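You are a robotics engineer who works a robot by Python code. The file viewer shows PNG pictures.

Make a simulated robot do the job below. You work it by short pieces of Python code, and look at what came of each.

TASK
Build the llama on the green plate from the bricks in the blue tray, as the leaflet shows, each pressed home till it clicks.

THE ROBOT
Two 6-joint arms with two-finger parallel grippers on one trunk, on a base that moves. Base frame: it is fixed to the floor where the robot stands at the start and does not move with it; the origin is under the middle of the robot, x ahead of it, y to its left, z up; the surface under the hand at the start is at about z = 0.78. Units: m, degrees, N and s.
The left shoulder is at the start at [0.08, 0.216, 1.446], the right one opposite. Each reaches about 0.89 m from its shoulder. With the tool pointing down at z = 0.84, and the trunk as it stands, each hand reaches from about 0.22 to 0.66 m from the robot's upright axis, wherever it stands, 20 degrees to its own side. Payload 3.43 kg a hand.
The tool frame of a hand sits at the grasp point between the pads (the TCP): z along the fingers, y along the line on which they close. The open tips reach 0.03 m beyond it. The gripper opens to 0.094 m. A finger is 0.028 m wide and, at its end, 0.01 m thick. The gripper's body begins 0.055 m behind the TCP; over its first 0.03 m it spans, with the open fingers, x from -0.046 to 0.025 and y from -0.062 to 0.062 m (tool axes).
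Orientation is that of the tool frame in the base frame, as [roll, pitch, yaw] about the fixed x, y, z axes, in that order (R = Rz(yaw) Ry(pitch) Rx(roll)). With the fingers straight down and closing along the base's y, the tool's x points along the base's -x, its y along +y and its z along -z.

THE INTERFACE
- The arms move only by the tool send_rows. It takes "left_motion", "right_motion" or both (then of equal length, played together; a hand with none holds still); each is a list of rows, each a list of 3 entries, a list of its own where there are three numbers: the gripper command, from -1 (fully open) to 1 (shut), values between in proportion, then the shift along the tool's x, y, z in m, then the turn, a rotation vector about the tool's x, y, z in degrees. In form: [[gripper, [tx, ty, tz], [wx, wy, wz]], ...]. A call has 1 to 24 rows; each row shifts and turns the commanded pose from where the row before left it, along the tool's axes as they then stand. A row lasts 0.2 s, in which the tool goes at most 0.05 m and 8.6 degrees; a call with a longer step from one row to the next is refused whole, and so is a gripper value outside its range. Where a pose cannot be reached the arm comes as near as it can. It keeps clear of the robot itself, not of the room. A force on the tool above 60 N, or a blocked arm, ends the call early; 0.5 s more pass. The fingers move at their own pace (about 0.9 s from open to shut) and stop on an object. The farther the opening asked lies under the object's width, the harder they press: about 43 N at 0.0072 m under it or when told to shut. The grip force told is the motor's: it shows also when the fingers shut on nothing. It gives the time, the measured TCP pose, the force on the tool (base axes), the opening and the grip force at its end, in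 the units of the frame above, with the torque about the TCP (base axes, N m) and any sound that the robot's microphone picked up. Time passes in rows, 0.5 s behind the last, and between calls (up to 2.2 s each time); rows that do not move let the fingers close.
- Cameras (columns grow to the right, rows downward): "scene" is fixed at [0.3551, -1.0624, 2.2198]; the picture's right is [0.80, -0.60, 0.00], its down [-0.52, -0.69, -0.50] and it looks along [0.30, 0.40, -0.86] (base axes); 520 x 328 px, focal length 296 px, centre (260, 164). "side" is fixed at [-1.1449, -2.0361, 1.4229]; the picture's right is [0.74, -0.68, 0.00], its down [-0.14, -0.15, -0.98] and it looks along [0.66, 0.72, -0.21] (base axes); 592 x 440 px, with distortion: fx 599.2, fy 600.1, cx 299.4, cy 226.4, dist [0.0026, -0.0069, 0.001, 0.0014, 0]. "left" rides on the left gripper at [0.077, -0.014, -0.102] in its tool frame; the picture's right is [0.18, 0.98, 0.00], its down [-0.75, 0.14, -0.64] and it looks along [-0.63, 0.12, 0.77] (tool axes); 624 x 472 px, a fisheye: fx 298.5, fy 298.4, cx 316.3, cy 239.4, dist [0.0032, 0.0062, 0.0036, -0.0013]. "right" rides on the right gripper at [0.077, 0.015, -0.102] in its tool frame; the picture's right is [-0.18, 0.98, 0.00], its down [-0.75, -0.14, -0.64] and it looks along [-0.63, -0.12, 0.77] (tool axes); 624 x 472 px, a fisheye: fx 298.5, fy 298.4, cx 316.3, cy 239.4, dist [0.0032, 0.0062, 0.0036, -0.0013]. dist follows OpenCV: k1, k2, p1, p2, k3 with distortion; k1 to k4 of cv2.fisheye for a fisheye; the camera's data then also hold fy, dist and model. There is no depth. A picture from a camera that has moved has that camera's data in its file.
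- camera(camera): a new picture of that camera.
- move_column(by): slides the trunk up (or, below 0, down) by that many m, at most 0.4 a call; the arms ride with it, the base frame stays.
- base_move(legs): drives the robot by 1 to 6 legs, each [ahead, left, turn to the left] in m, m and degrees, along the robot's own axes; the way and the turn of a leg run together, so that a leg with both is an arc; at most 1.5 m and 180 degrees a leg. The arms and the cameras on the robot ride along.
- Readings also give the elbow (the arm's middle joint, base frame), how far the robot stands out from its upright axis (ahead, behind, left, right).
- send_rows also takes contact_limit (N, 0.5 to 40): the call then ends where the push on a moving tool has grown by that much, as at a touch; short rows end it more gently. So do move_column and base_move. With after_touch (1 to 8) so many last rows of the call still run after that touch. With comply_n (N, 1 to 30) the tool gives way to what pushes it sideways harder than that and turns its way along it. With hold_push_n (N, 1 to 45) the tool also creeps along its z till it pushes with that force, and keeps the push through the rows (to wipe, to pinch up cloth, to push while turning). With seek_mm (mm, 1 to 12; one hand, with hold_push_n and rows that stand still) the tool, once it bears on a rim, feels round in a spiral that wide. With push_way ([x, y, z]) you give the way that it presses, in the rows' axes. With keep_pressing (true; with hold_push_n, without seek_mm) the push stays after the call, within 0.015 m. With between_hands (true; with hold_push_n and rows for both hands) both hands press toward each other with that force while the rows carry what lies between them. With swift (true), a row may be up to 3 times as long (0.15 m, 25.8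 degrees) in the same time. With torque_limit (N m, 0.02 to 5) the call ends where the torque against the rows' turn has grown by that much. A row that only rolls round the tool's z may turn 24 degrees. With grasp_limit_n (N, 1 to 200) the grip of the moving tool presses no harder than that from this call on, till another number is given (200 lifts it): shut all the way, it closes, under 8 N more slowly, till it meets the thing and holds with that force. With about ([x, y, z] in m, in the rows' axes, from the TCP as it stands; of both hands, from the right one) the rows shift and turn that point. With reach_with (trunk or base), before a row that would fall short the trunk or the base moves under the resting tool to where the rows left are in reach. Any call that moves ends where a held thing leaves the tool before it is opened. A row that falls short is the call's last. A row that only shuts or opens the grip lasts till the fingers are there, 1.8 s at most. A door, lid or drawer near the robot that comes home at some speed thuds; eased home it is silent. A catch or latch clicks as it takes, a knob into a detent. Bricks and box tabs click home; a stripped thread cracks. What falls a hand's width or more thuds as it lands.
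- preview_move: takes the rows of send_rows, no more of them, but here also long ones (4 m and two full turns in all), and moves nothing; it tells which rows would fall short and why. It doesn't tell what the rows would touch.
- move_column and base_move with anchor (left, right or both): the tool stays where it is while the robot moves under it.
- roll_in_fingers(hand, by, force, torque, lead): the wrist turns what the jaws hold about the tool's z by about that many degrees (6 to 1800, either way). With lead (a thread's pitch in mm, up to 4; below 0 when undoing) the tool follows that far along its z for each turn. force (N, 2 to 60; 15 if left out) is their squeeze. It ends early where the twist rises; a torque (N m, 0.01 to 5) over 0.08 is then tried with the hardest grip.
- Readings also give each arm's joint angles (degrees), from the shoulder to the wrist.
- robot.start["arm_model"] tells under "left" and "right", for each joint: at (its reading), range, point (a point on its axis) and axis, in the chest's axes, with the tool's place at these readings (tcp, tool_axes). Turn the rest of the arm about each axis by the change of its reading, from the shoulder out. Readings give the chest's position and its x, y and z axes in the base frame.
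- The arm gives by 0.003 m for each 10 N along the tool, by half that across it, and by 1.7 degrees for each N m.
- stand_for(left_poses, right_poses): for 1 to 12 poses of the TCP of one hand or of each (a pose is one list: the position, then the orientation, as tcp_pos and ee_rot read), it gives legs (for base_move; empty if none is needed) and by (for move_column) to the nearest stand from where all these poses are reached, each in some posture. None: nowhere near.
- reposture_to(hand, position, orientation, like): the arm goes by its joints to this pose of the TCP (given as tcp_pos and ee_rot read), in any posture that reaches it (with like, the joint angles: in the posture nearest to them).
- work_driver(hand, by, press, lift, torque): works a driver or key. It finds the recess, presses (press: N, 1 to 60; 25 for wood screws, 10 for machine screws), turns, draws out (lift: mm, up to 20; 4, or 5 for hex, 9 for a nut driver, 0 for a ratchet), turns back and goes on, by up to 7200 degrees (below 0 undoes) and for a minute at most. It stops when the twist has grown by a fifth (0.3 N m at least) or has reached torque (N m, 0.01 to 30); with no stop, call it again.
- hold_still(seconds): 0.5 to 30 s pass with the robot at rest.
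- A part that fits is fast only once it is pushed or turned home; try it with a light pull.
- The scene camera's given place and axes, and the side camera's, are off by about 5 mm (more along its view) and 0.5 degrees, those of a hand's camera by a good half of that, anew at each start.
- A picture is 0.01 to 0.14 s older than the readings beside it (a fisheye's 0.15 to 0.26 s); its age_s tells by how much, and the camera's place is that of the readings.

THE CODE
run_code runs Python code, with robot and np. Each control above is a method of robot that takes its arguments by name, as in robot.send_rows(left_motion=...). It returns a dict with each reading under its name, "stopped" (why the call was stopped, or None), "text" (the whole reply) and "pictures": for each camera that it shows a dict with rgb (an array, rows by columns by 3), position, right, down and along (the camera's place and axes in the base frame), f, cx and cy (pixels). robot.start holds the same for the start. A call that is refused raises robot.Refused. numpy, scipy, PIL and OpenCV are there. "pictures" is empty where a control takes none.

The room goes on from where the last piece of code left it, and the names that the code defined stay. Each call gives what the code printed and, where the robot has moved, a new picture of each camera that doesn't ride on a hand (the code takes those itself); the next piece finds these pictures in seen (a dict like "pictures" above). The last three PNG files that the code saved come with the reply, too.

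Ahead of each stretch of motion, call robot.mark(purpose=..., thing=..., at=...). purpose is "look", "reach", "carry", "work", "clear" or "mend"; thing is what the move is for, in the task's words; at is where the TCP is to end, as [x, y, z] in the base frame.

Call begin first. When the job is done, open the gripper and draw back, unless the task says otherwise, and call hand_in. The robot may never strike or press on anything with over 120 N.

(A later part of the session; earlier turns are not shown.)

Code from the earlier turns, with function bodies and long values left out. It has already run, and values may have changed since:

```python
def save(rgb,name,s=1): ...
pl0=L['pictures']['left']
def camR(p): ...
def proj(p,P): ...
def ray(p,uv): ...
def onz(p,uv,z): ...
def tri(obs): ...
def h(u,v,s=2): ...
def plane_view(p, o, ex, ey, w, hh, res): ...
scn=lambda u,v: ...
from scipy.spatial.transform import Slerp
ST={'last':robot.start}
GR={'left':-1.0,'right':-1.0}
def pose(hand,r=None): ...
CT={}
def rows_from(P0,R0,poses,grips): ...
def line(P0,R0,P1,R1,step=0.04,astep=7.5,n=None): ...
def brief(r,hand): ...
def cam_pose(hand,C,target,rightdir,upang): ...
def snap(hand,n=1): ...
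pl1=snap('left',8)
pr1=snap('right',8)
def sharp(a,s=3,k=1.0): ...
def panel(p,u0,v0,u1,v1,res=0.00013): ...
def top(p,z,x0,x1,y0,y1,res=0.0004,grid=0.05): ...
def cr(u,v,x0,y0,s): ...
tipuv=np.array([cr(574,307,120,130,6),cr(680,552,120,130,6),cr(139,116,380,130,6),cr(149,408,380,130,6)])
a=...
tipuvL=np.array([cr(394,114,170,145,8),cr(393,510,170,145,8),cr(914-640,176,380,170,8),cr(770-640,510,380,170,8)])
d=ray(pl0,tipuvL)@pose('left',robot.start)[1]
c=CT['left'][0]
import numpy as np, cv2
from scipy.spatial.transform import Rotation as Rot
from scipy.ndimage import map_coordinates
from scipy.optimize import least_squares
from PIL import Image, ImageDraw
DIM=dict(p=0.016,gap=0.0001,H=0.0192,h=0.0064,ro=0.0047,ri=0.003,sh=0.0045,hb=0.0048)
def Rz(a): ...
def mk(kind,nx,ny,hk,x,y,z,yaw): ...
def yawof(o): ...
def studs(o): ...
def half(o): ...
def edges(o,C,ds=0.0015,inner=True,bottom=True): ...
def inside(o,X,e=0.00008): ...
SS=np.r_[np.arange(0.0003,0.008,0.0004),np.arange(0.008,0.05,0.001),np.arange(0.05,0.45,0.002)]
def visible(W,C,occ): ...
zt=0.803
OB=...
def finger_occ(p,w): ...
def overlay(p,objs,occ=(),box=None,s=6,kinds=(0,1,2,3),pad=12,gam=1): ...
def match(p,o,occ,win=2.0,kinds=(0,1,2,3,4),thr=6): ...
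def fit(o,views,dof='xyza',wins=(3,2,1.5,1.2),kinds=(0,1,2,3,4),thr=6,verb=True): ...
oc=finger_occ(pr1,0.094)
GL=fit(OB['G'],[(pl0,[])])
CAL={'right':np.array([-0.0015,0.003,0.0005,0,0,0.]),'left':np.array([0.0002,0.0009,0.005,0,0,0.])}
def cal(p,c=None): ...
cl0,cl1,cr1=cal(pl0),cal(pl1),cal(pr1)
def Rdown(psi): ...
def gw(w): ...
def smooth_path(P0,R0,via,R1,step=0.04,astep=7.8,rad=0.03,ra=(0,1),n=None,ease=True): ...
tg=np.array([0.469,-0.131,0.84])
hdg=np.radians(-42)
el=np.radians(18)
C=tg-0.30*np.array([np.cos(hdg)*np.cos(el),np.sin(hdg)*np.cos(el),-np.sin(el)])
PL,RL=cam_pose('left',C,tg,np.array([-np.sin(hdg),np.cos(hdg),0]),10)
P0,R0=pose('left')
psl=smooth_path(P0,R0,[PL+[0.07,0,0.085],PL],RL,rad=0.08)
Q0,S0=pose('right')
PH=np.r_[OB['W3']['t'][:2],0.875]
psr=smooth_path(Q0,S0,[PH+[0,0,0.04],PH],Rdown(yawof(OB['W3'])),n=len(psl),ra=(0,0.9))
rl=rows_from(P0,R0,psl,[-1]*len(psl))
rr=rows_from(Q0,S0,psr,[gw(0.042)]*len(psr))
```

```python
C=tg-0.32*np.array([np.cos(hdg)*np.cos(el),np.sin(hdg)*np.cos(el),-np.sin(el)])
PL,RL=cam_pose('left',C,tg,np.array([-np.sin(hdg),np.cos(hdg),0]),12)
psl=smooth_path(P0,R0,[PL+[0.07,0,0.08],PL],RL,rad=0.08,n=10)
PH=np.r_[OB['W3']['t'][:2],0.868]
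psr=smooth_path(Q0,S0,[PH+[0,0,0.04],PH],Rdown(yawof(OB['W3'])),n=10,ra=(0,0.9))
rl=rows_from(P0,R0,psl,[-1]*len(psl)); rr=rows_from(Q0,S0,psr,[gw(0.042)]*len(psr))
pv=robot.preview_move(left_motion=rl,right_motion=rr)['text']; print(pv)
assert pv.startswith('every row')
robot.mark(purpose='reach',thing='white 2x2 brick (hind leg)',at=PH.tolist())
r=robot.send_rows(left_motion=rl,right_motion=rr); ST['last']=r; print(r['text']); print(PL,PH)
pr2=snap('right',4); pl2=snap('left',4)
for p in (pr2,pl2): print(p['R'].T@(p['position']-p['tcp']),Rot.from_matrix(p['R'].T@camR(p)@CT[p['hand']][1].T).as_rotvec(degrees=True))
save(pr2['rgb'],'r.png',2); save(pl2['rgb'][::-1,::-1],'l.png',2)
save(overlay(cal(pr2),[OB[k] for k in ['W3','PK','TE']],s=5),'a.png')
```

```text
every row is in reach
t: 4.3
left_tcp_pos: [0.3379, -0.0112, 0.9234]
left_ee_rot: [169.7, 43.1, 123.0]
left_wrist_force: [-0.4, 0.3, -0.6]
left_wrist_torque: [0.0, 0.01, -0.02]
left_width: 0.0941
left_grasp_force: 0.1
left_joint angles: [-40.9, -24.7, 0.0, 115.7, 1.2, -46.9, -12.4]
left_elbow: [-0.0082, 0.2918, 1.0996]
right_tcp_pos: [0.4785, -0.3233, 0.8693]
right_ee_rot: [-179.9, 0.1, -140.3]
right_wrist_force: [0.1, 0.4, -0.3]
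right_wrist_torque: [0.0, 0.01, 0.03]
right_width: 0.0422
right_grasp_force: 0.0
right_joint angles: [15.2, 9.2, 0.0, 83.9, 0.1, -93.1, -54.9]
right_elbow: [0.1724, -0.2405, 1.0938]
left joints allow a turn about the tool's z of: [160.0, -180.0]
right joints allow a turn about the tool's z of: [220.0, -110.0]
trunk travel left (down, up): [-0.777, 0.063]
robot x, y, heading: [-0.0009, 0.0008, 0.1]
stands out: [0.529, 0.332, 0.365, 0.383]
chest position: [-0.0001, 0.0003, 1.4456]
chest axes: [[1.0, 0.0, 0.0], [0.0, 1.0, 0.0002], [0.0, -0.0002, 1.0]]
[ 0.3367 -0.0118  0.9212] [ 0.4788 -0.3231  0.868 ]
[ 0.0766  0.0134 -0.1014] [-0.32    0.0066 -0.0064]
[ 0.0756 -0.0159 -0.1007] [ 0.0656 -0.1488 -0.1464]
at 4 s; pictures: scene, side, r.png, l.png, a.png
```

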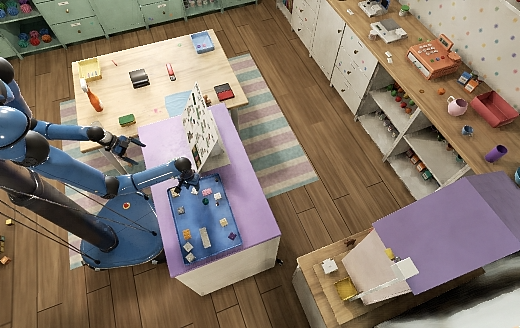

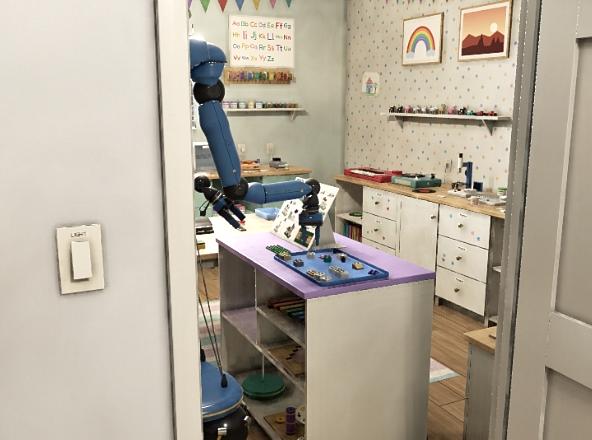

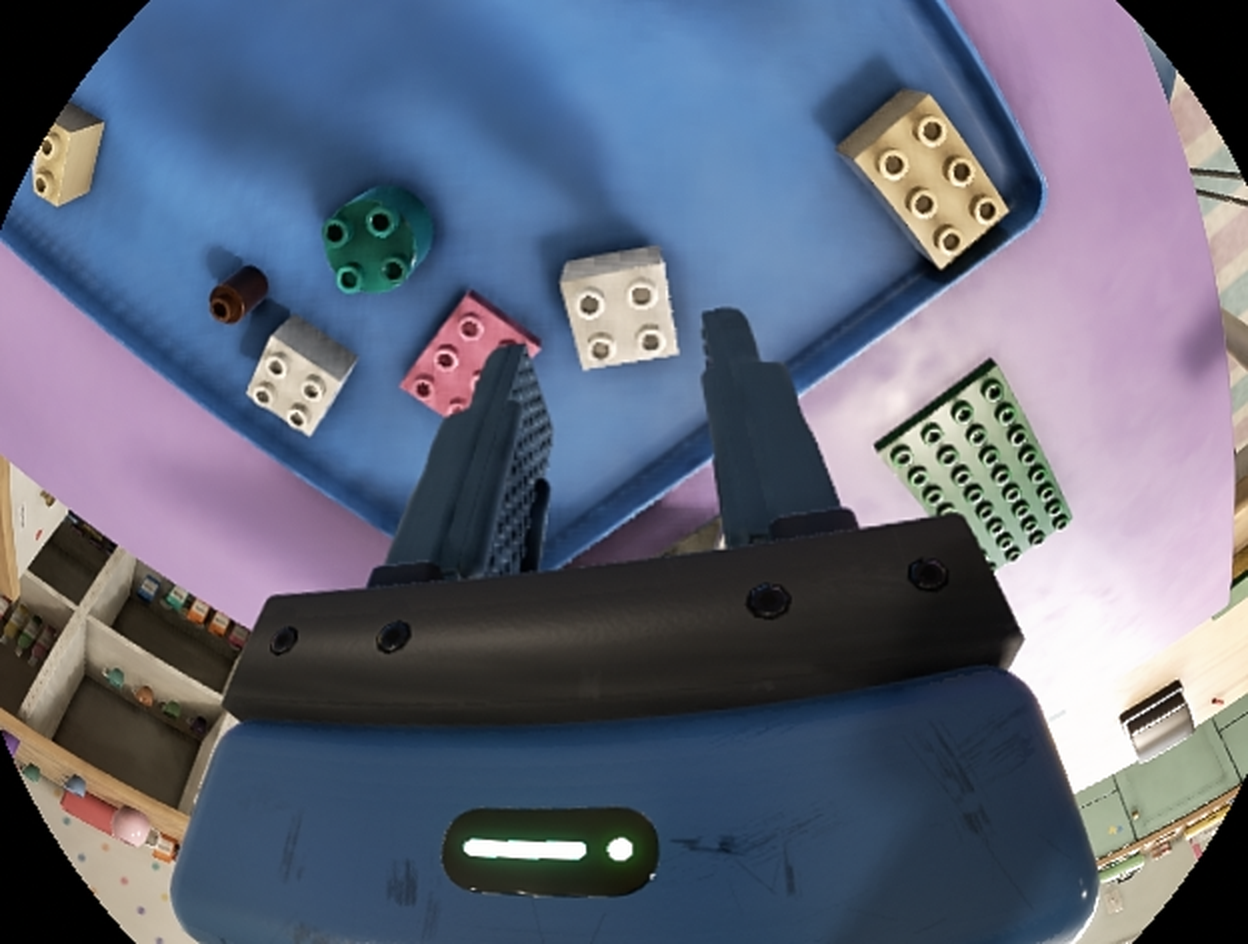

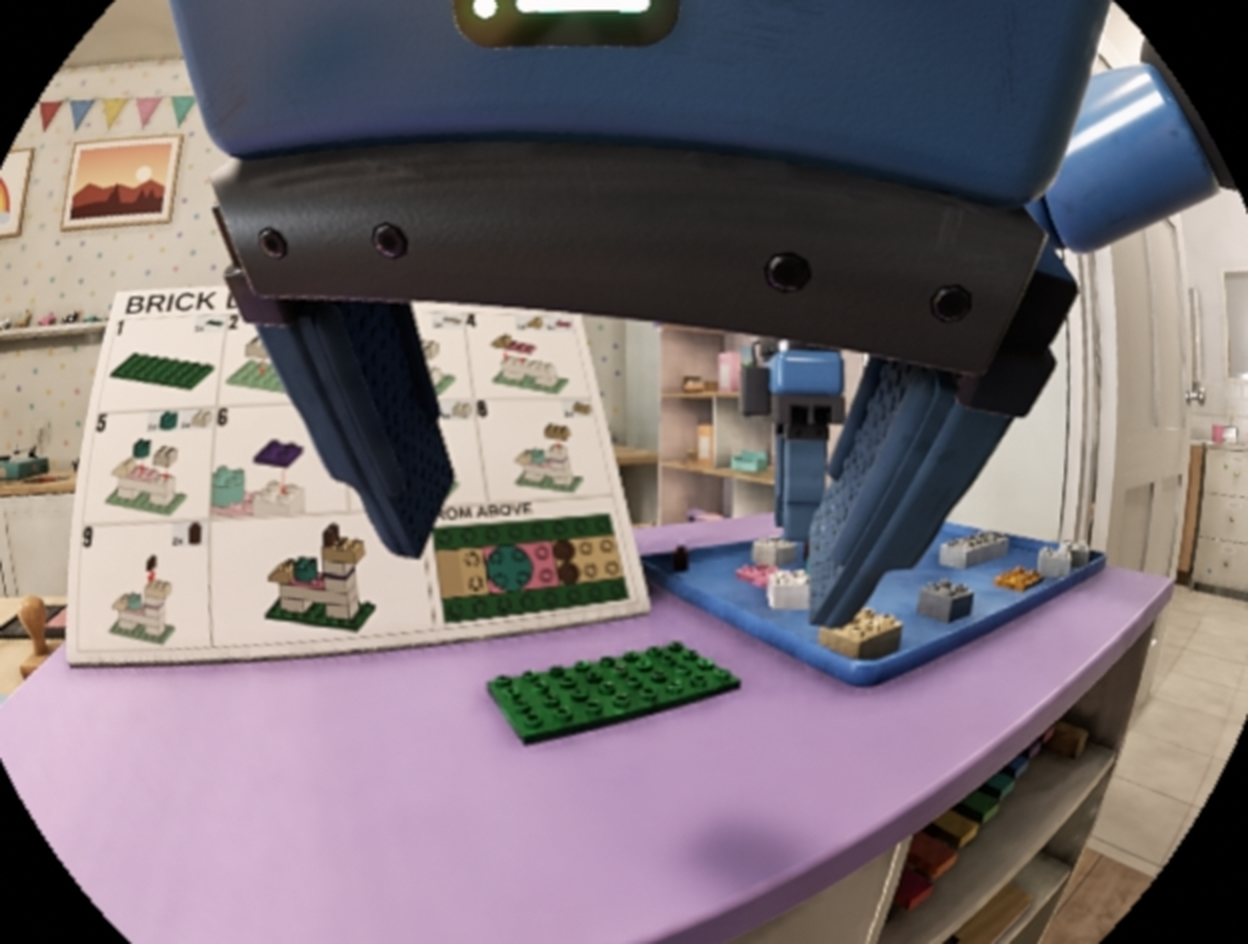

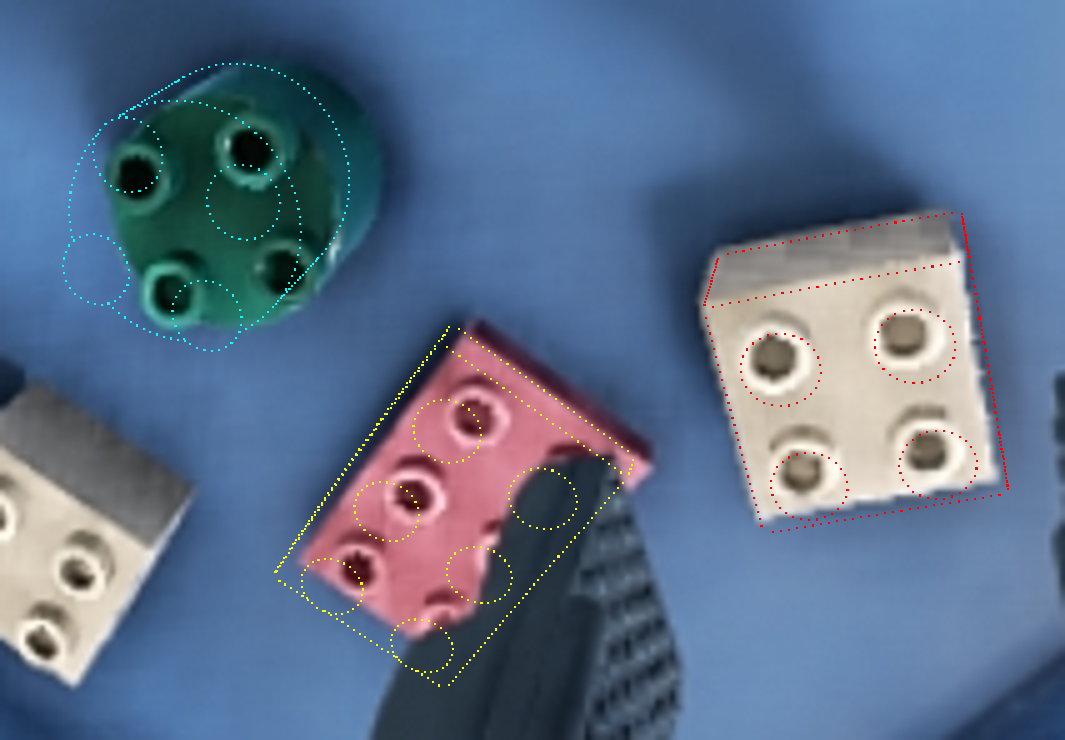

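```python
import time
NOM={'right':np.array([0.077,0.0147,-0.102]),'left':np.array([0.077,-0.0145,-0.102])}
def nomR(s):
    al=np.array([-0.6305,-0.118*s,0.7671]); al/=np.linalg.norm(al); rt=np.array([-0.184*s,0.983,0]); rt-=al*(al@rt); rt/=np.linalg.norm(rt)
    return np.stack([rt,np.cross(al,rt),al],1)
NR={'right':nomR(1),'left':nomR(-1)}
HE={'right':np.array([0.0753,0.0172,-0.1045,0,0,0.]),'left':np.array([0.0772,-0.0138,-0.0956,0,0,0.])}
def rv(v): return Rot.from_rotvec(v,degrees=True).as_matrix()
def prior_pose(p):
    hd=p['hand']; Rm=Rot.from_matrix(camR(p)@NR[hd].T); T=p['position']-Rm.as_matrix()@NOM[hd]
    return (T+p['tcp'])/2,Rot.concatenate([Rm,Rot.from_matrix(p['R'])]).mean().as_matrix()
def view(p,T=None,Rm=None,he=None):
    if T is None:
        if 'T' not in p: p['T'],p['Rt']=prior_pose(p)
        T,Rm=p['T'],p['Rt']
    he=HE[p['hand']] if he is None else he
    q=dict(p); q['position']=T+Rm@he[:3]; q['right'],q['down'],q['along']=(Rm@rv(he[3:])@NR[p['hand']]).T; q['tcp']=T;q['R']=Rm; return q
pr1['w']=0.094; pr2['w']=0.042; pl0['w']=pl1['w']=pl2['w']=0.094
def occs(p,k,names): return finger_occ(view(p),p['w'])+[OB[j] for j in names if j!=k and np.linalg.norm(OB[j]['t']-OB[k]['t'])<0.09]
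def rematch(p,names,win=1.5,extra=(),kinds=(0,1,3,4)):
    v=view(p); p['M']={k:match(v,OB[k],occs(p,k,names)+list(extra),win,kinds) for k in names}
v2=view(pr2); names2=['W3','PK','TE','W4','E1','HD','G','SL']
OB['PK']['t'][:2]+=[-0.003,0.003]; OB['TE']['t'][:2]+=[-0.003,0.004]; OB['TE']['R']=Rz(25); OB['W4']['t'][:2]+=[-0.003,0.004]; OB['E1']['t'][:2]+=[-0.003,0.004]
F2={}
for k in names2:
    print(k,end=' '); F2[k]=fit(OB[k],[(v2,occs(pr2,k,names2))],'xya',wins=(5,4,3,2.4,2.4,2,1.5))
save(overlay(v2,[F2[k] for k in ['W3','PK','TE','W4','E1']],s=5),'a.png')
save(overlay(v2,[F2[k] for k in ['HD','G']],s=5),'b.png')
```

```text
W3 t [ 0.4796 -0.3241  0.8033] rpy [ 0.    0.   39.62] n 264 mad 0.36
PK t [ 0.5275 -0.3614  0.7902] rpy [  0.     0.   -13.43] n 204 mad 0.29
TE t [ 0.4931 -0.4059  0.803 ] rpy [ 0.    0.   71.66] n 133 mad 0.24
W4 t [ 0.5575 -0.4207  0.803 ] rpy [  0.     0.   -13.95] n 240 mad 0.25
E1 t [ 0.5342 -0.4531  0.803 ] rpy [  0.    0.  -67.3] n 94 mad 0.3
HD t [ 0.3899 -0.2655  0.8029] rpy [   0.      0.   -102.19] n 366 mad 0.3
G t [ 0.4707 -0.1305  0.7854] rpy [   0.      0.   -104.73] n 450 mad 0.33
SL t [ 0.5049 -0.5564  0.803 ] rpy [ 0.    0.   80.03] n 86 mad 0.25
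at 4 s; pictures: a.png, b.png
```

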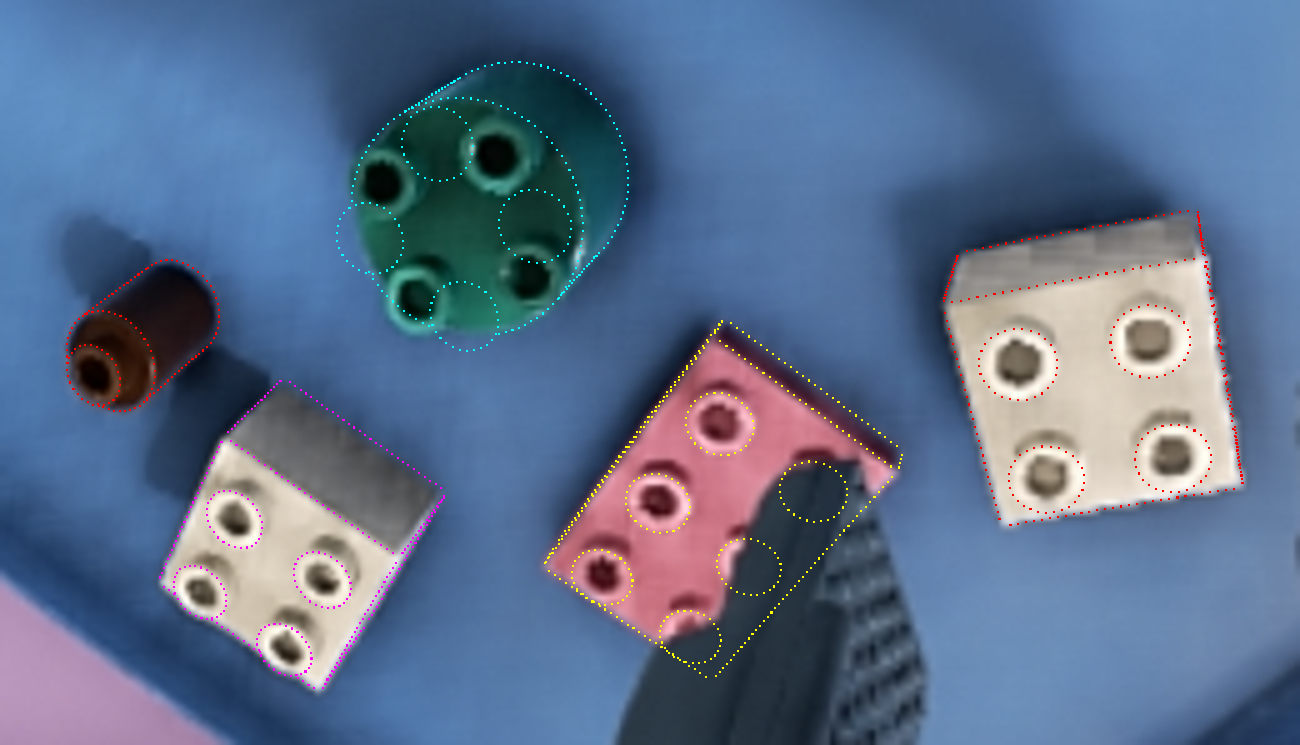

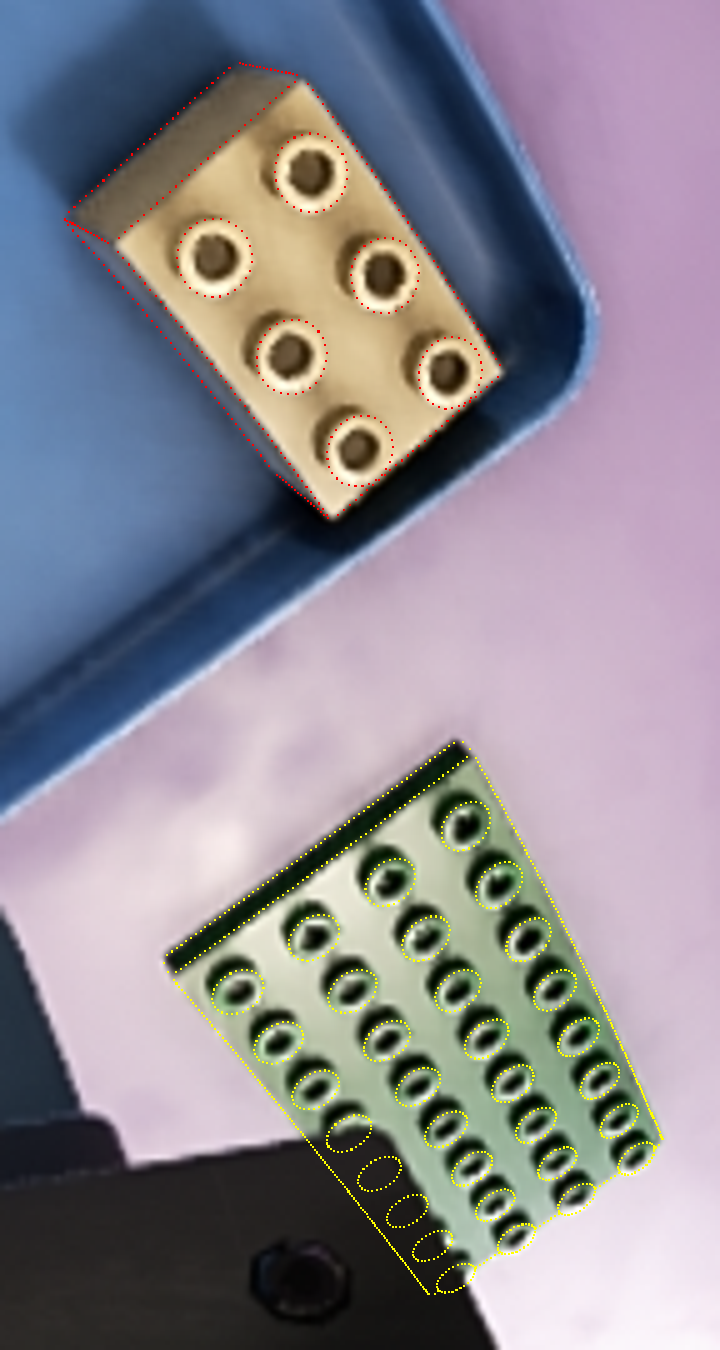

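```python
for k in ['PK','TE','W4','E1']: OB[k]=F2[k]
OB['TE']['R']=Rz(36); OB['TE']=fit(OB['TE'],[(v2,[])],'xya',wins=(2.4,2.4,2,1.5)); F2['TE']=OB['TE']
def local_match(p,names,init=None,dof='xya',wins=(4,3,2.4,2,1.5),kinds=(0,1,2,3,4),verb=False,extra=()):
    v=view(p); p['M']={}; F={}
    for k in names:
        oc=occs(p,k,names)+list(extra)
        if verb: print(k,end=' ')
        F[k]=fit((init or OB)[k],[(v,oc)],dof,wins=wins,verb=verb); p['M'][k]=match(v,F[k],oc,1.3,kinds)
    return F
local_match(pr2,names2,F2,wins=(2,1.5))
local_match(pr1,['W1','W2','W3','L6','OR','GY','HD','SL','PU','G','E1'])
local_match(pl0,['G','W3','HD','PK','W4','E2'],wins=(5,4,3,2.4,2,1.5))
FL=local_match(pl2,['G','GY','L6'],wins=(5,4,3,2.4,2,1.5),verb=True)
save(overlay(view(pl2),[FL['G']],s=9,gam=0.7),'a.png')
TIPS=[('right',tipuv,0.0941),('left',tipuvL,0.0941)]
ZF={'floor':0.784}
def ba(pics,free_dims=False,free_obj=True,verb=True):
    names=sorted({k for p in pics for k in p['M']}); dk=['sh','ro','ri','H','h','hb','gap'] if free_dims else []
    pri=[prior_pose(p) for p in pics]
    for p in pics: view(p)
    n0=12; n1=n0+6*len(pics); n2=n1+3*len(names); N=n2+3+len(dk)
    def unpack(x):
        he={'right':HE['right']+x[:6]*[1e-3,1e-3,1e-3,1,1,1],'left':HE['left']+x[6:12]*[1e-3,1e-3,1e-3,1,1,1]}
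        ps=[(p['T']+x[n0+6*i:n0+6*i+3]*1e-3,rv(x[n0+6*i+3:n0+6*i+6])@p['Rt']) for i,p in enumerate(pics)]
        dd={k:x[n2+3+i]*1e-3 for i,k in enumerate(dk)}; ob={}
        for i,k in enumerate(names):
            o=OB[k]; d=x[n1+3*i:n1+3*i+3]; t=o['t']+[d[0]*1e-3,d[1]*1e-3,0]
            t[2]=o['t'][2]+x[n2+1]*1e-3 if k=='G' else ZF['floor']+x[n2]*1e-3+DIM[o['hk']]+dd.get(o['hk'],0)
            ob[k]=(t,Rz(d[2])@o['R'])
        return he,ps,ob,dd
    DP={}
    for i,p in enumerate(pics):
        for k,(P,uv,n,w,K) in p['M'].items():
            o=OB[k]; S=studs(o); a,b,H=half(o); D={}
            if len(P)==0: continue
            j=np.argmin(np.linalg.norm(P[:,None,:2]-S[None],axis=2),1); rad=np.c_[P[:,:2]-S[j],np.zeros(len(P))]; rad/=np.linalg.norm(rad,axis=1)[:,None]
            D['sh']=np.outer(np.isin(K,(3,4)),[0,0,1.]); D['ro']=rad*(K==3)[:,None]; D['ri']=rad*(K==4)[:,None]; D[o['hk']]=np.outer(K==2,[0,0,-1.])
            D['gap']=-np.c_[np.sign(P[:,0])*(np.abs(P[:,0])>a-1e-6),np.sign(P[:,1])*(np.abs(P[:,1])>b-1e-6),np.zeros(len(P))]*(K<3)[:,None]
            DP[i,k]=D
    def res(x,W=None):
        he,ps,ob,dd=unpack(x); out=[]
        for i,p in enumerate(pics):
            v=view(p,*ps[i],he[p['hand']])
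            for k,(P,uv,n,w,K) in p['M'].items():
                if len(P)==0: continue
                Q=P+sum(DP[i,k][j]*dd[j] for j in dk if j in DP[i,k])
                out.append(((proj(v,Q@ob[k][1].T+ob[k][0])-uv)*n).sum(1)*w)
        e=np.concatenate(out)
        if W is None: return e
        pr=[]
        for i,p in enumerate(pics): pr+=[(ps[i][0]-pri[i][0])/0.0008,Rot.from_matrix(ps[i][1]@pri[i][1].T).as_rotvec(degrees=True)/0.12]
        for hd in he: pr+=[(he[hd][:3]-NOM[hd])/0.004,he[hd][3:]/0.3]
        for hd,uv,w in TIPS:
            g=(w+0.003+x[n2+2]*1e-3)/2; Q=np.array([[.014,-g,.03],[-.014,-g,.03],[.014,g,.03],[-.014,g,.03]])
            v=view(pr1 if hd=='right' else pl0,np.zeros(3),np.eye(3),he[hd]); pr.append(np.nan_to_num(proj(v,Q)-uv).ravel()/0.5)
        pr.append(x[n1:]*0.05)
        return np.concatenate([e*W/0.8]+pr)
    x=np.zeros(N)
    for it,fs in enumerate((5,1,0.4,0.35,0.35)):
        W=1/np.sqrt(1+(res(x)/fs)**2); f=res(x,W)
        if it in (0,2): J0=np.stack([(res(x+0.01*np.eye(N)[j],np.ones_like(W))-res(x,np.ones_like(W)))/0.01 for j in range(N)],1)
        J=J0.copy(); J[:len(W)]*=W[:,None]; x=x-np.linalg.lstsq(J,f,rcond=None)[0]
    he,ps,ob,dd=unpack(x); sd=np.sqrt(np.diag(np.linalg.inv(J.T@J)))
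    HE.update(he); ZF['floor']+=x[n2]*1e-3
    for p,q,pp in zip(pics,ps,pri):
        p['T'],p['Rt']=q
        if verb: print(p['hand'],q[0],'dT mm',((q[0]-pp[0])*1e3).round(1),'vs tcp',((q[0]-p['tcp'])*1e3).round(1),'dR',Rot.from_matrix(q[1]@pp[1].T).as_rotvec(degrees=True).round(2))
    for k in names: OB[k]=dict(OB[k],t=ob[k][0],R=ob[k][1])
    if verb: print('HE',HE,'sd',sd[:6].round(2),'floor',ZF,'G',OB.get('G')['t'],yawof(OB['G']),'gapx',x[n2+2],'dims',{k:round((DIM[k]+dd[k])*1e3,2) for k in dk},'mad',np.median(np.abs(res(x))))
    return dd
t0=time.time(); dd=ba([pr1,pr2,pl0,pl2],True); print(time.time()-t0)
```

```text
t [ 0.4926 -0.4055  0.803 ] rpy [ 0.   0.  34.3] n 202 mad 0.22
G t [ 0.4681 -0.1278  0.7854] rpy [   0.      0.   -105.04] n 1069 mad 0.36
GY t [ 0.3626 -0.3656  0.803 ] rpy [  0.     0.   -17.91] n 200 mad 0.29
L6 t [ 0.3847 -0.5549  0.803 ] rpy [   0.      0.   -105.78] n 489 mad 0.36
right [ 0.3456 -0.5254  0.9924] dT mm [ 0.3 -0.5 -1.3] vs tcp [ 0.3 -0.9  0.1] dR [ 0.07 -0.11 -0.1 ]
right [ 0.4791 -0.3228  0.8705] dT mm [0.2 0.8 1.5] vs tcp [0.6 0.5 1.2] dR [-0.04  0.1  -0.05]
left [ 0.4593 -0.0401  0.995 ] dT mm [-0.5 -0.4 -0.2] vs tcp [-0.5 -0.4 -0.9] dR [0.05 0.03 0.01]
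left [ 0.338  -0.0122  0.9235] dT mm [-0.1  0.1  0. ] vs tcp [ 0.1 -1.   0.1] dR [-0.11  0.02  0.04]
HE {'right': array([ 0.0748,  0.0166, -0.1031, -0.0129, -0.0566, -0.1071]), 'left': array([ 0.0774, -0.0148, -0.0951, -0.4139, -0.1314, -0.22  ])} sd [0.45 0.33 0.71 0.09 0.11 0.1 ] floor {'floor': np.float64(0.7830204711743115)} G [ 0.4714 -0.1286  0.7851] -104.51827724655543 gapx -0.7018986014713533 dims {'sh': np.float64(4.18), 'ro': np.float64(4.57), 'ri': np.float64(2.71), 'H': np.float64(19.11), 'h': np.float64(5.86), 'hb': np.float64(5.46), 'gap': np.float64(0.14)} mad 0.8853471593620298
1.412348985671997
at 4 s; pictures: a.png
```

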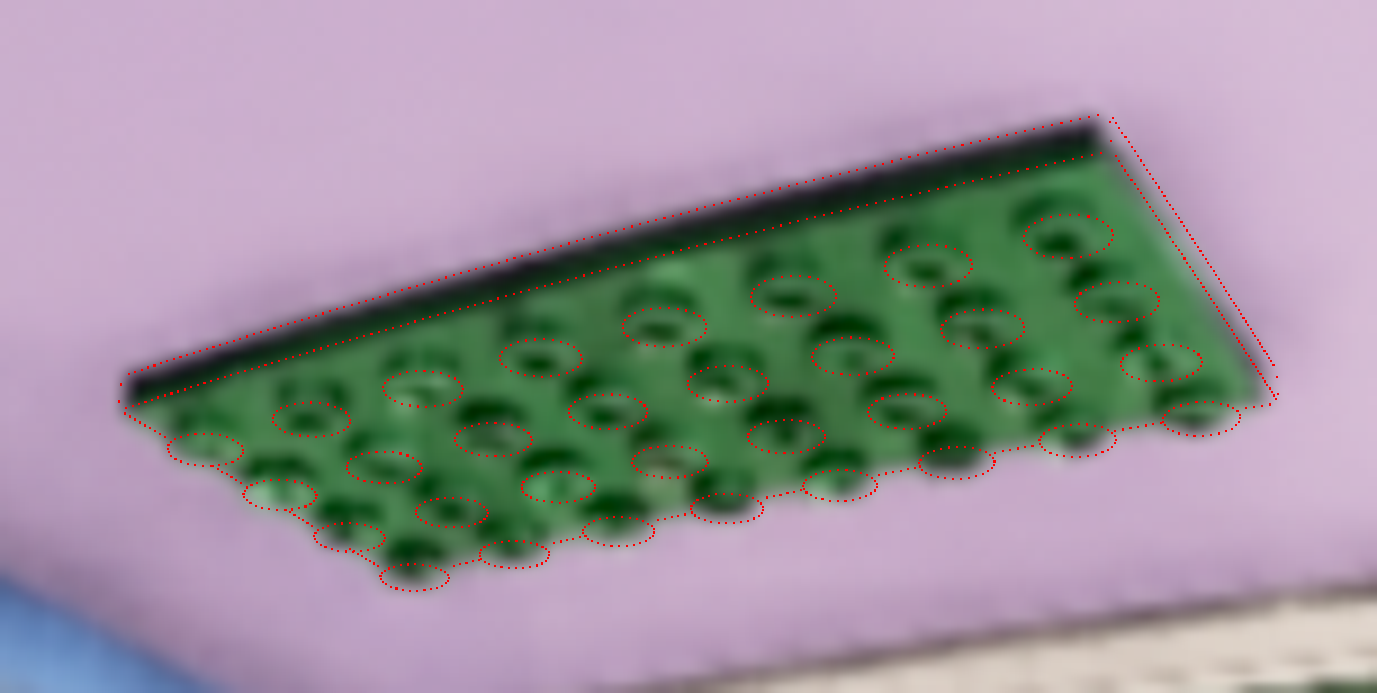

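```python
DIM.update(sh=0.0042,ro=0.0046,ri=0.0027,hb=0.005)
for it in range(2):
    for p in [pr1,pr2,pl0,pl2]: rematch(p,list(p['M']),1.4,kinds=(0,1,2,3,4))
    dd=ba([pr1,pr2,pl0,pl2],True)
for k,o in OB.items(): print(k,o['t'],round(yawof(o),1))
def intool(p,o): return p['Rt'].T@(o['t']-p['T']),p['Rt'].T@o['R']
print(intool(pr2,OB['W3']))
o=OB['W3']; Rg=Rdown(yawof(o))
pk=OB['PK']; a,b,H=half(pk)
print('pink corners/studs in grasp frame',((np.array([[-a,b,0],[-a,-b,0],[-.016,.008,0]])@pk['R'].T+pk['t']-o['t'])@Rg))
print(Rot.from_matrix(pr2['Rt']).as_euler('xyz',degrees=True))
```

```text
right [ 0.3456 -0.5255  0.9924] dT mm [ 0.3 -0.6 -1.4] vs tcp [ 0.3 -1.   0.1] dR [ 0.07 -0.09 -0.12]
right [ 0.4793 -0.323   0.8703] dT mm [0.4 0.6 1.4] vs tcp [0.8 0.3 1. ] dR [-0.02  0.08 -0.04]
left [ 0.4595 -0.0403  0.9947] dT mm [-0.3 -0.6 -0.5] vs tcp [-0.3 -0.6 -1.2] dR [ 0.03  0.01 -0.  ]
left [ 0.3377 -0.0116  0.9239] dT mm [-0.4  0.7  0.5] vs tcp [-0.2 -0.4  0.5] dR [-0.08  0.01  0.06]
HE {'right': array([ 0.0749,  0.0167, -0.1033,  0.0072, -0.0856, -0.0817]), 'left': array([ 0.0776, -0.0149, -0.0953, -0.4358, -0.1682, -0.2138])} sd [0.45 0.33 0.71 0.09 0.1  0.1 ] floor {'floor': np.float64(0.7831657605308295)} G [ 0.4717 -0.1288  0.7852] -104.55341675285273 gapx -0.5196734260647371 dims {'sh': np.float64(4.13), 'ro': np.float64(4.54), 'ri': np.float64(2.69), 'H': np.float64(18.98), 'h': np.float64(5.77), 'hb': np.float64(5.52), 'gap': np.float64(0.13)} mad 0.22301106485281358
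right [ 0.3456 -0.5255  0.9923] dT mm [ 0.3 -0.6 -1.4] vs tcp [ 0.3 -1.   0. ] dR [ 0.06 -0.11 -0.12]
right [ 0.4793 -0.3231  0.8704] dT mm [0.4 0.5 1.4] vs tcp [0.8 0.2 1.1] dR [-0.03  0.09 -0.04]
left [ 0.4595 -0.0404  0.9947] dT mm [-0.2 -0.7 -0.5] vs tcp [-0.3 -0.7 -1.2] dR [ 0.02  0.01 -0.01]
left [ 0.3376 -0.0115  0.924 ] dT mm [-0.4  0.8  0.6] vs tcp [-0.3 -0.3  0.6] dR [-0.08  0.01  0.07]
HE {'right': array([ 0.075 ,  0.0167, -0.1033,  0.0246, -0.1043, -0.0768]), 'left': array([ 0.0777, -0.0149, -0.0954, -0.4409, -0.1802, -0.2203])} sd [0.45 0.33 0.71 0.09 0.1  0.1 ] floor {'floor': np.float64(0.7832772565173906)} G [ 0.4717 -0.1289  0.7852] -104.55521845484498 gapx -0.44592731266279884 dims {'sh': np.float64(4.13), 'ro': np.float64(4.55), 'ri': np.float64(2.69), 'H': np.float64(18.92), 'h': np.float64(5.75), 'hb': np.float64(5.55), 'gap': np.float64(0.13)} mad 0.21895859731898915
G [ 0.4717 -0.1289  0.7852] -104.6
W1 [ 0.3032 -0.5557  0.8022] 9.9
W2 [ 0.2865 -0.6062  0.8022] 6.6
W3 [ 0.4812 -0.3233  0.8022] 39.8
W4 [ 0.5597 -0.4205  0.8022] -13.3
L6 [ 0.3917 -0.5654  0.8022] -106.1
SL [ 0.5071 -0.557   0.8022] 82.8
PU [ 0.5021 -0.6389  0.789 ] 22.4
PK [ 0.5295 -0.3609  0.789 ] -13.3
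TE [ 0.4945 -0.4053  0.8022] 34.6
HD [ 0.3909 -0.2644  0.8022] -102.3
E1 [ 0.5364 -0.4535  0.8022] -144.9
E2 [ 0.609  -0.3343  0.8022] -88.4
OR [ 0.3292 -0.496   0.789 ] -106.0
GY [ 0.3675 -0.373   0.8022] -19.7
(array([-0.0013, -0.0014,  0.0682]), array([[-1.    ,  0.0017,  0.    ],
       [ 0.0017,  1.    ,  0.0006],
       [-0.    ,  0.0006, -1.    ]]))
pink corners/studs in grasp frame [[-0.0114 -0.0311  0.0132]
 [ 0.014  -0.0502  0.0132]
 [-0.0098 -0.0422  0.0132]]
[ 179.9678   -0.0009 -140.3384]
at 4 s; pictures: none, as the robot has not moved
```

```python
DIM.update(sh=0.0041,ro=0.00455,hb=0.0055,H=0.0192,h=0.0064)
EST={'right':(pr2['T'].copy(),pr2['Rt'].copy()),'left':(pl2['T'].copy(),pl2['Rt'].copy())}
SKIP=('left_','right_elbow','trunk','robot x','stands','chest','left joints','right joints allow')
def show(r): print(' | '.join(l for l in r['text'].split('\n') if not l.startswith(SKIP)).replace('right_',''),'| stopped:',r['stopped'])
def run(poses,grips,hand='right',quiet=False,**kw):
    if np.isscalar(grips): grips=[grips]*len(poses)
    rows=rows_from(*EST[hand],poses,grips); assert len(rows)<=24,len(rows)
    r=robot.send_rows(**{hand+'_motion':rows},**kw); ST['last']=r; GR[hand]=grips[-1]
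    EST[hand]=poses[-1] if not (r['stopped'] or 'hold_push_n' in kw) else pose(hand)
    if not quiet: show(r)
    return r
def mark(purpose,thing,at): robot.mark(purpose=purpose,thing=thing,at=[round(float(x),4) for x in at])
Pg=np.r_[OB['W3']['t'][:2],ZF['floor']+0.038]
mark('reach','white 2x2 brick (hind leg)',Pg)
ps=smooth_path(*EST['right'],[Pg+[0,0,0.028],Pg],Rg,step=0.018,rad=0.01,ra=(0,0.5))
r=run(ps+[ps[-1]]*2,[gw(0.038)]*(len(ps)+1)+[1])
pr3=snap('right',4); pr3['w']=r['right_width']
save(pr3['rgb'],'r.png',2); print(Pg,prior_pose(pr3)[0])
```

```text
t: 6.0 | tcp_pos: [0.4802, -0.3225, 0.8218] | ee_rot: [-179.9, 0.1, -140.3] | wrist_force: [0.2, 0.0, 0.7] | mean force: [0.28, -0.05, -0.13] | wrist_torque: [0.0, 0.0, -0.01] | width: 0.0304 | grasp_force: 43.4 | joint angles: [15.1, 10.5, 0.0, 73.5, 0.1, -83.9, -54.8] | stopped: None
[ 0.4812 -0.3233  0.8213] [ 0.4807 -0.3235  0.8213]
at 6 s; pictures: scene, side, r.png
```

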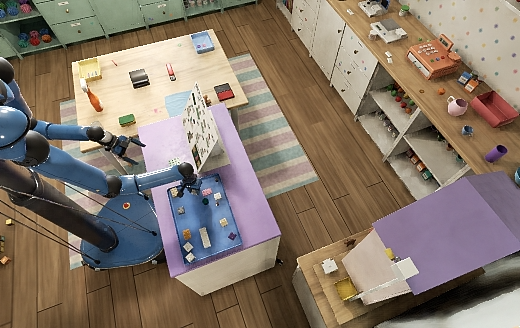

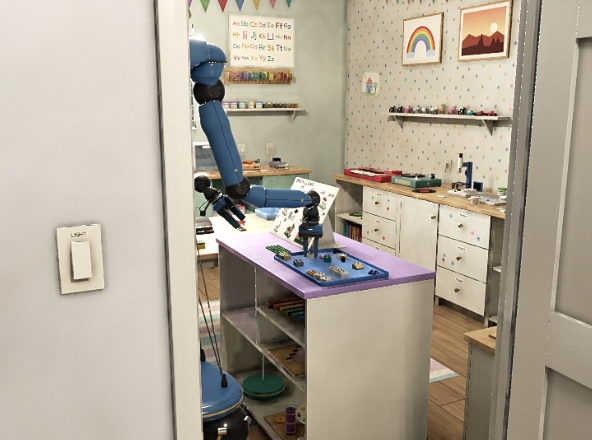

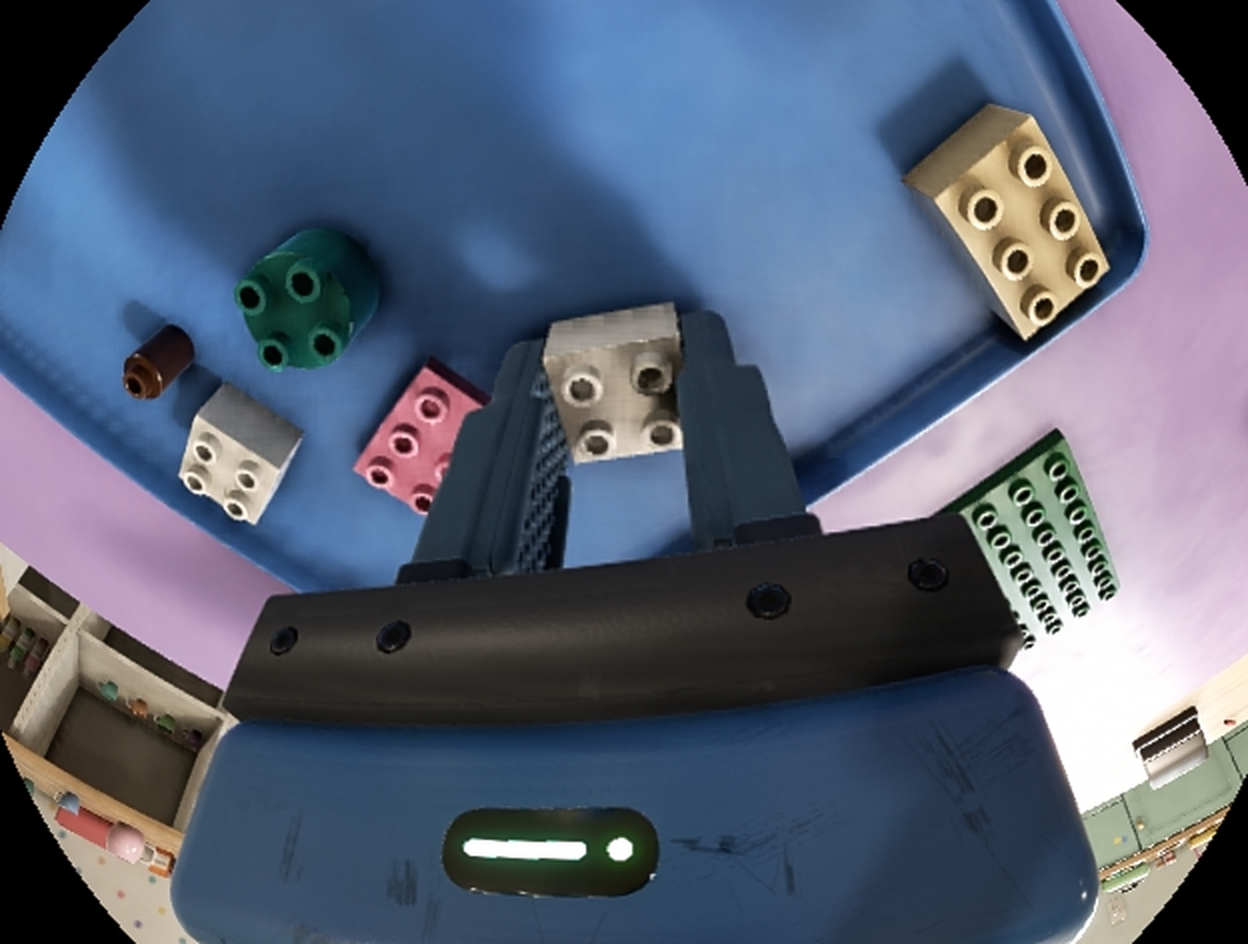

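```python
def localize(p,names,extra=(),wins=(4,3,2,1.5,1.3),verb=True,start=None):
    T0,R0=prior_pose(p); T,Rm=start or (T0,R0)
    for win in wins:
        p['T'],p['Rt']=T,Rm; v=view(p); ex=[world(p,e) if e.get('held') else e for e in extra]
        M={k:match(v,OB[k],occs(p,k,names)+ex,win,(0,1,2,3,4) if win<2.5 else (0,1,2)) for k in names}
        def res(x):
            T1,R1=T+x[:3]*1e-3,rv(x[3:])@Rm; v=view(p,T1,R1)
            e=np.concatenate([((proj(v,P@OB[k]['R'].T+OB[k]['t'])-uv)*n).sum(1)*w for k,(P,uv,n,w,K) in M.items() if len(P)])
            fs=0.35 if win<2.5 else 0.8
            return np.r_[np.sign(e)*fs*np.sqrt(np.log1p((e/fs)**2))/0.8,(T1-T0)/0.001,Rot.from_matrix(R1@R0.T).as_rotvec(degrees=True)/0.12]
        s=least_squares(res,np.zeros(6)); T,Rm=T+s.x[:3]*1e-3,rv(s.x[3:])@Rm
    p['T'],p['Rt']=T,Rm; p['M']=M
    if verb: print('loc',p['hand'],T,Rot.from_matrix(Rm).as_euler('xyz',degrees=True).round(2),'vs read',((T-T0)*1e3).round(1),Rot.from_matrix(Rm@R0.T).as_rotvec(degrees=True).round(2),'vs est',((T-EST[p['hand']][0])*1e3).round(1),'n',len(s.fun),'mad',np.median(np.abs(s.fun)).round(2))
    return T,Rm
def world(p,o): return dict(o,t=p['T']+p['Rt']@o['t'],R=p['Rt']@o['R'],held=False)
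def held(p,o): t,R_=intool(p,o); return dict(o,t=t,R=R_,held=True)
def fit_held(p,o,dof='xyza',wins=(3,2.4,2,1.5,1.3),kinds=(0,1,2,3,4)):
    v=view(p); o=world(p,o) if o.get('held') else o
    o=held(p,fit(o,[(v,finger_occ(v,p['w']+0.001))],dof,wins=wins,verb=False,kinds=kinds))
    print('held mm',(o['t']*1e3).round(2),'rot',Rot.from_matrix(np.diag([-1.,1,-1])@o['R']).as_euler('xyz',degrees=True).round(2)); return o
localize(pr3,['PK','TE','W4','E1','HD','G'])
HB=fit_held(pr3,OB['W3'],'xya'); fit_held(pr3,HB,'xyza'); fit_held(pr3,HB,'xyzrpa')
save(overlay(view(pr3),[world(pr3,HB)],s=9),'a.png')
def slot(col,row,top,yaw=0):
    G=OB['G']; return G['t']+G['R']@[(col-3.5)*DIM['p'],(row-1.5)*DIM['p'],top],G['R']@Rz(yaw)
def place_pose(hb,t,psi):
    # tool pose that puts the held piece's top middle at t, its axes along the plate's
    R0=Rdown(psi); y=yawof(dict(R=R0@hb['R'])); e=(yawof(OB['G'])-y+45)%90-45; Rm=Rz(e)@R0
    return t-Rm@hb['t'],Rm
H_,h_=DIM['H'],DIM['h']
EST['right']=(pr3['T'],pr3['Rt'])
Pp,Rp=place_pose(HB,slot(1.5,1.5,H_)[0],75.5); print(Pp)
P0=EST['right'][0]; Ph=Pp+[0,0,0.013]
mark('carry','white 2x2 brick (hind leg)',Ph)
ps=smooth_path(*EST['right'],[np.r_[P0[:2],0.875],np.r_[Ph[:2],0.875],Ph],Rp,rad=0.035,ra=(0.08,0.88))
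r=run(ps,1)
pr4=snap('right',4); pr4['w']=r['right_width']; pl4=snap('left',4); pl4['w']=0.094
save(pr4['rgb'],'r.png',2); save(pl4['rgb'][60:260,200:420][::-1,::-1],'l.png',5)
```

```text
loc right [ 0.4805 -0.3233  0.8193] [-179.98    0.13 -140.38] vs read [-0.3  0.2 -2. ] [ 0.03  0.02 -0.13] vs est [-0.7 -0.  -1.9] n 1101 mad 0.23
held mm [-0.73  0.18 17.14] rot [ 0.02  0.13 -0.08]
held mm [-1.05  0.05 17.68] rot [ 0.02  0.13 -0.02]
held mm [-1.11  0.04 17.78] rot [-0.29  0.25 -0.12]
[ 0.4797 -0.0987  0.8216]
t: 8.4 | tcp_pos: [0.4786, -0.0981, 0.8343] | ee_rot: [-179.8, -0.2, -104.4] | wrist_force: [0.0, -0.2, 0.1] | wrist_torque: [0.02, -0.03, -0.01] | width: 0.0304 | grasp_force: 43.2 | joint angles: [-16.4, 10.3, 0.0, 76.1, -0.2, -86.5, -59.3] | stopped: None
at 8 s; pictures: scene, side, a.png, r.png, l.png
```

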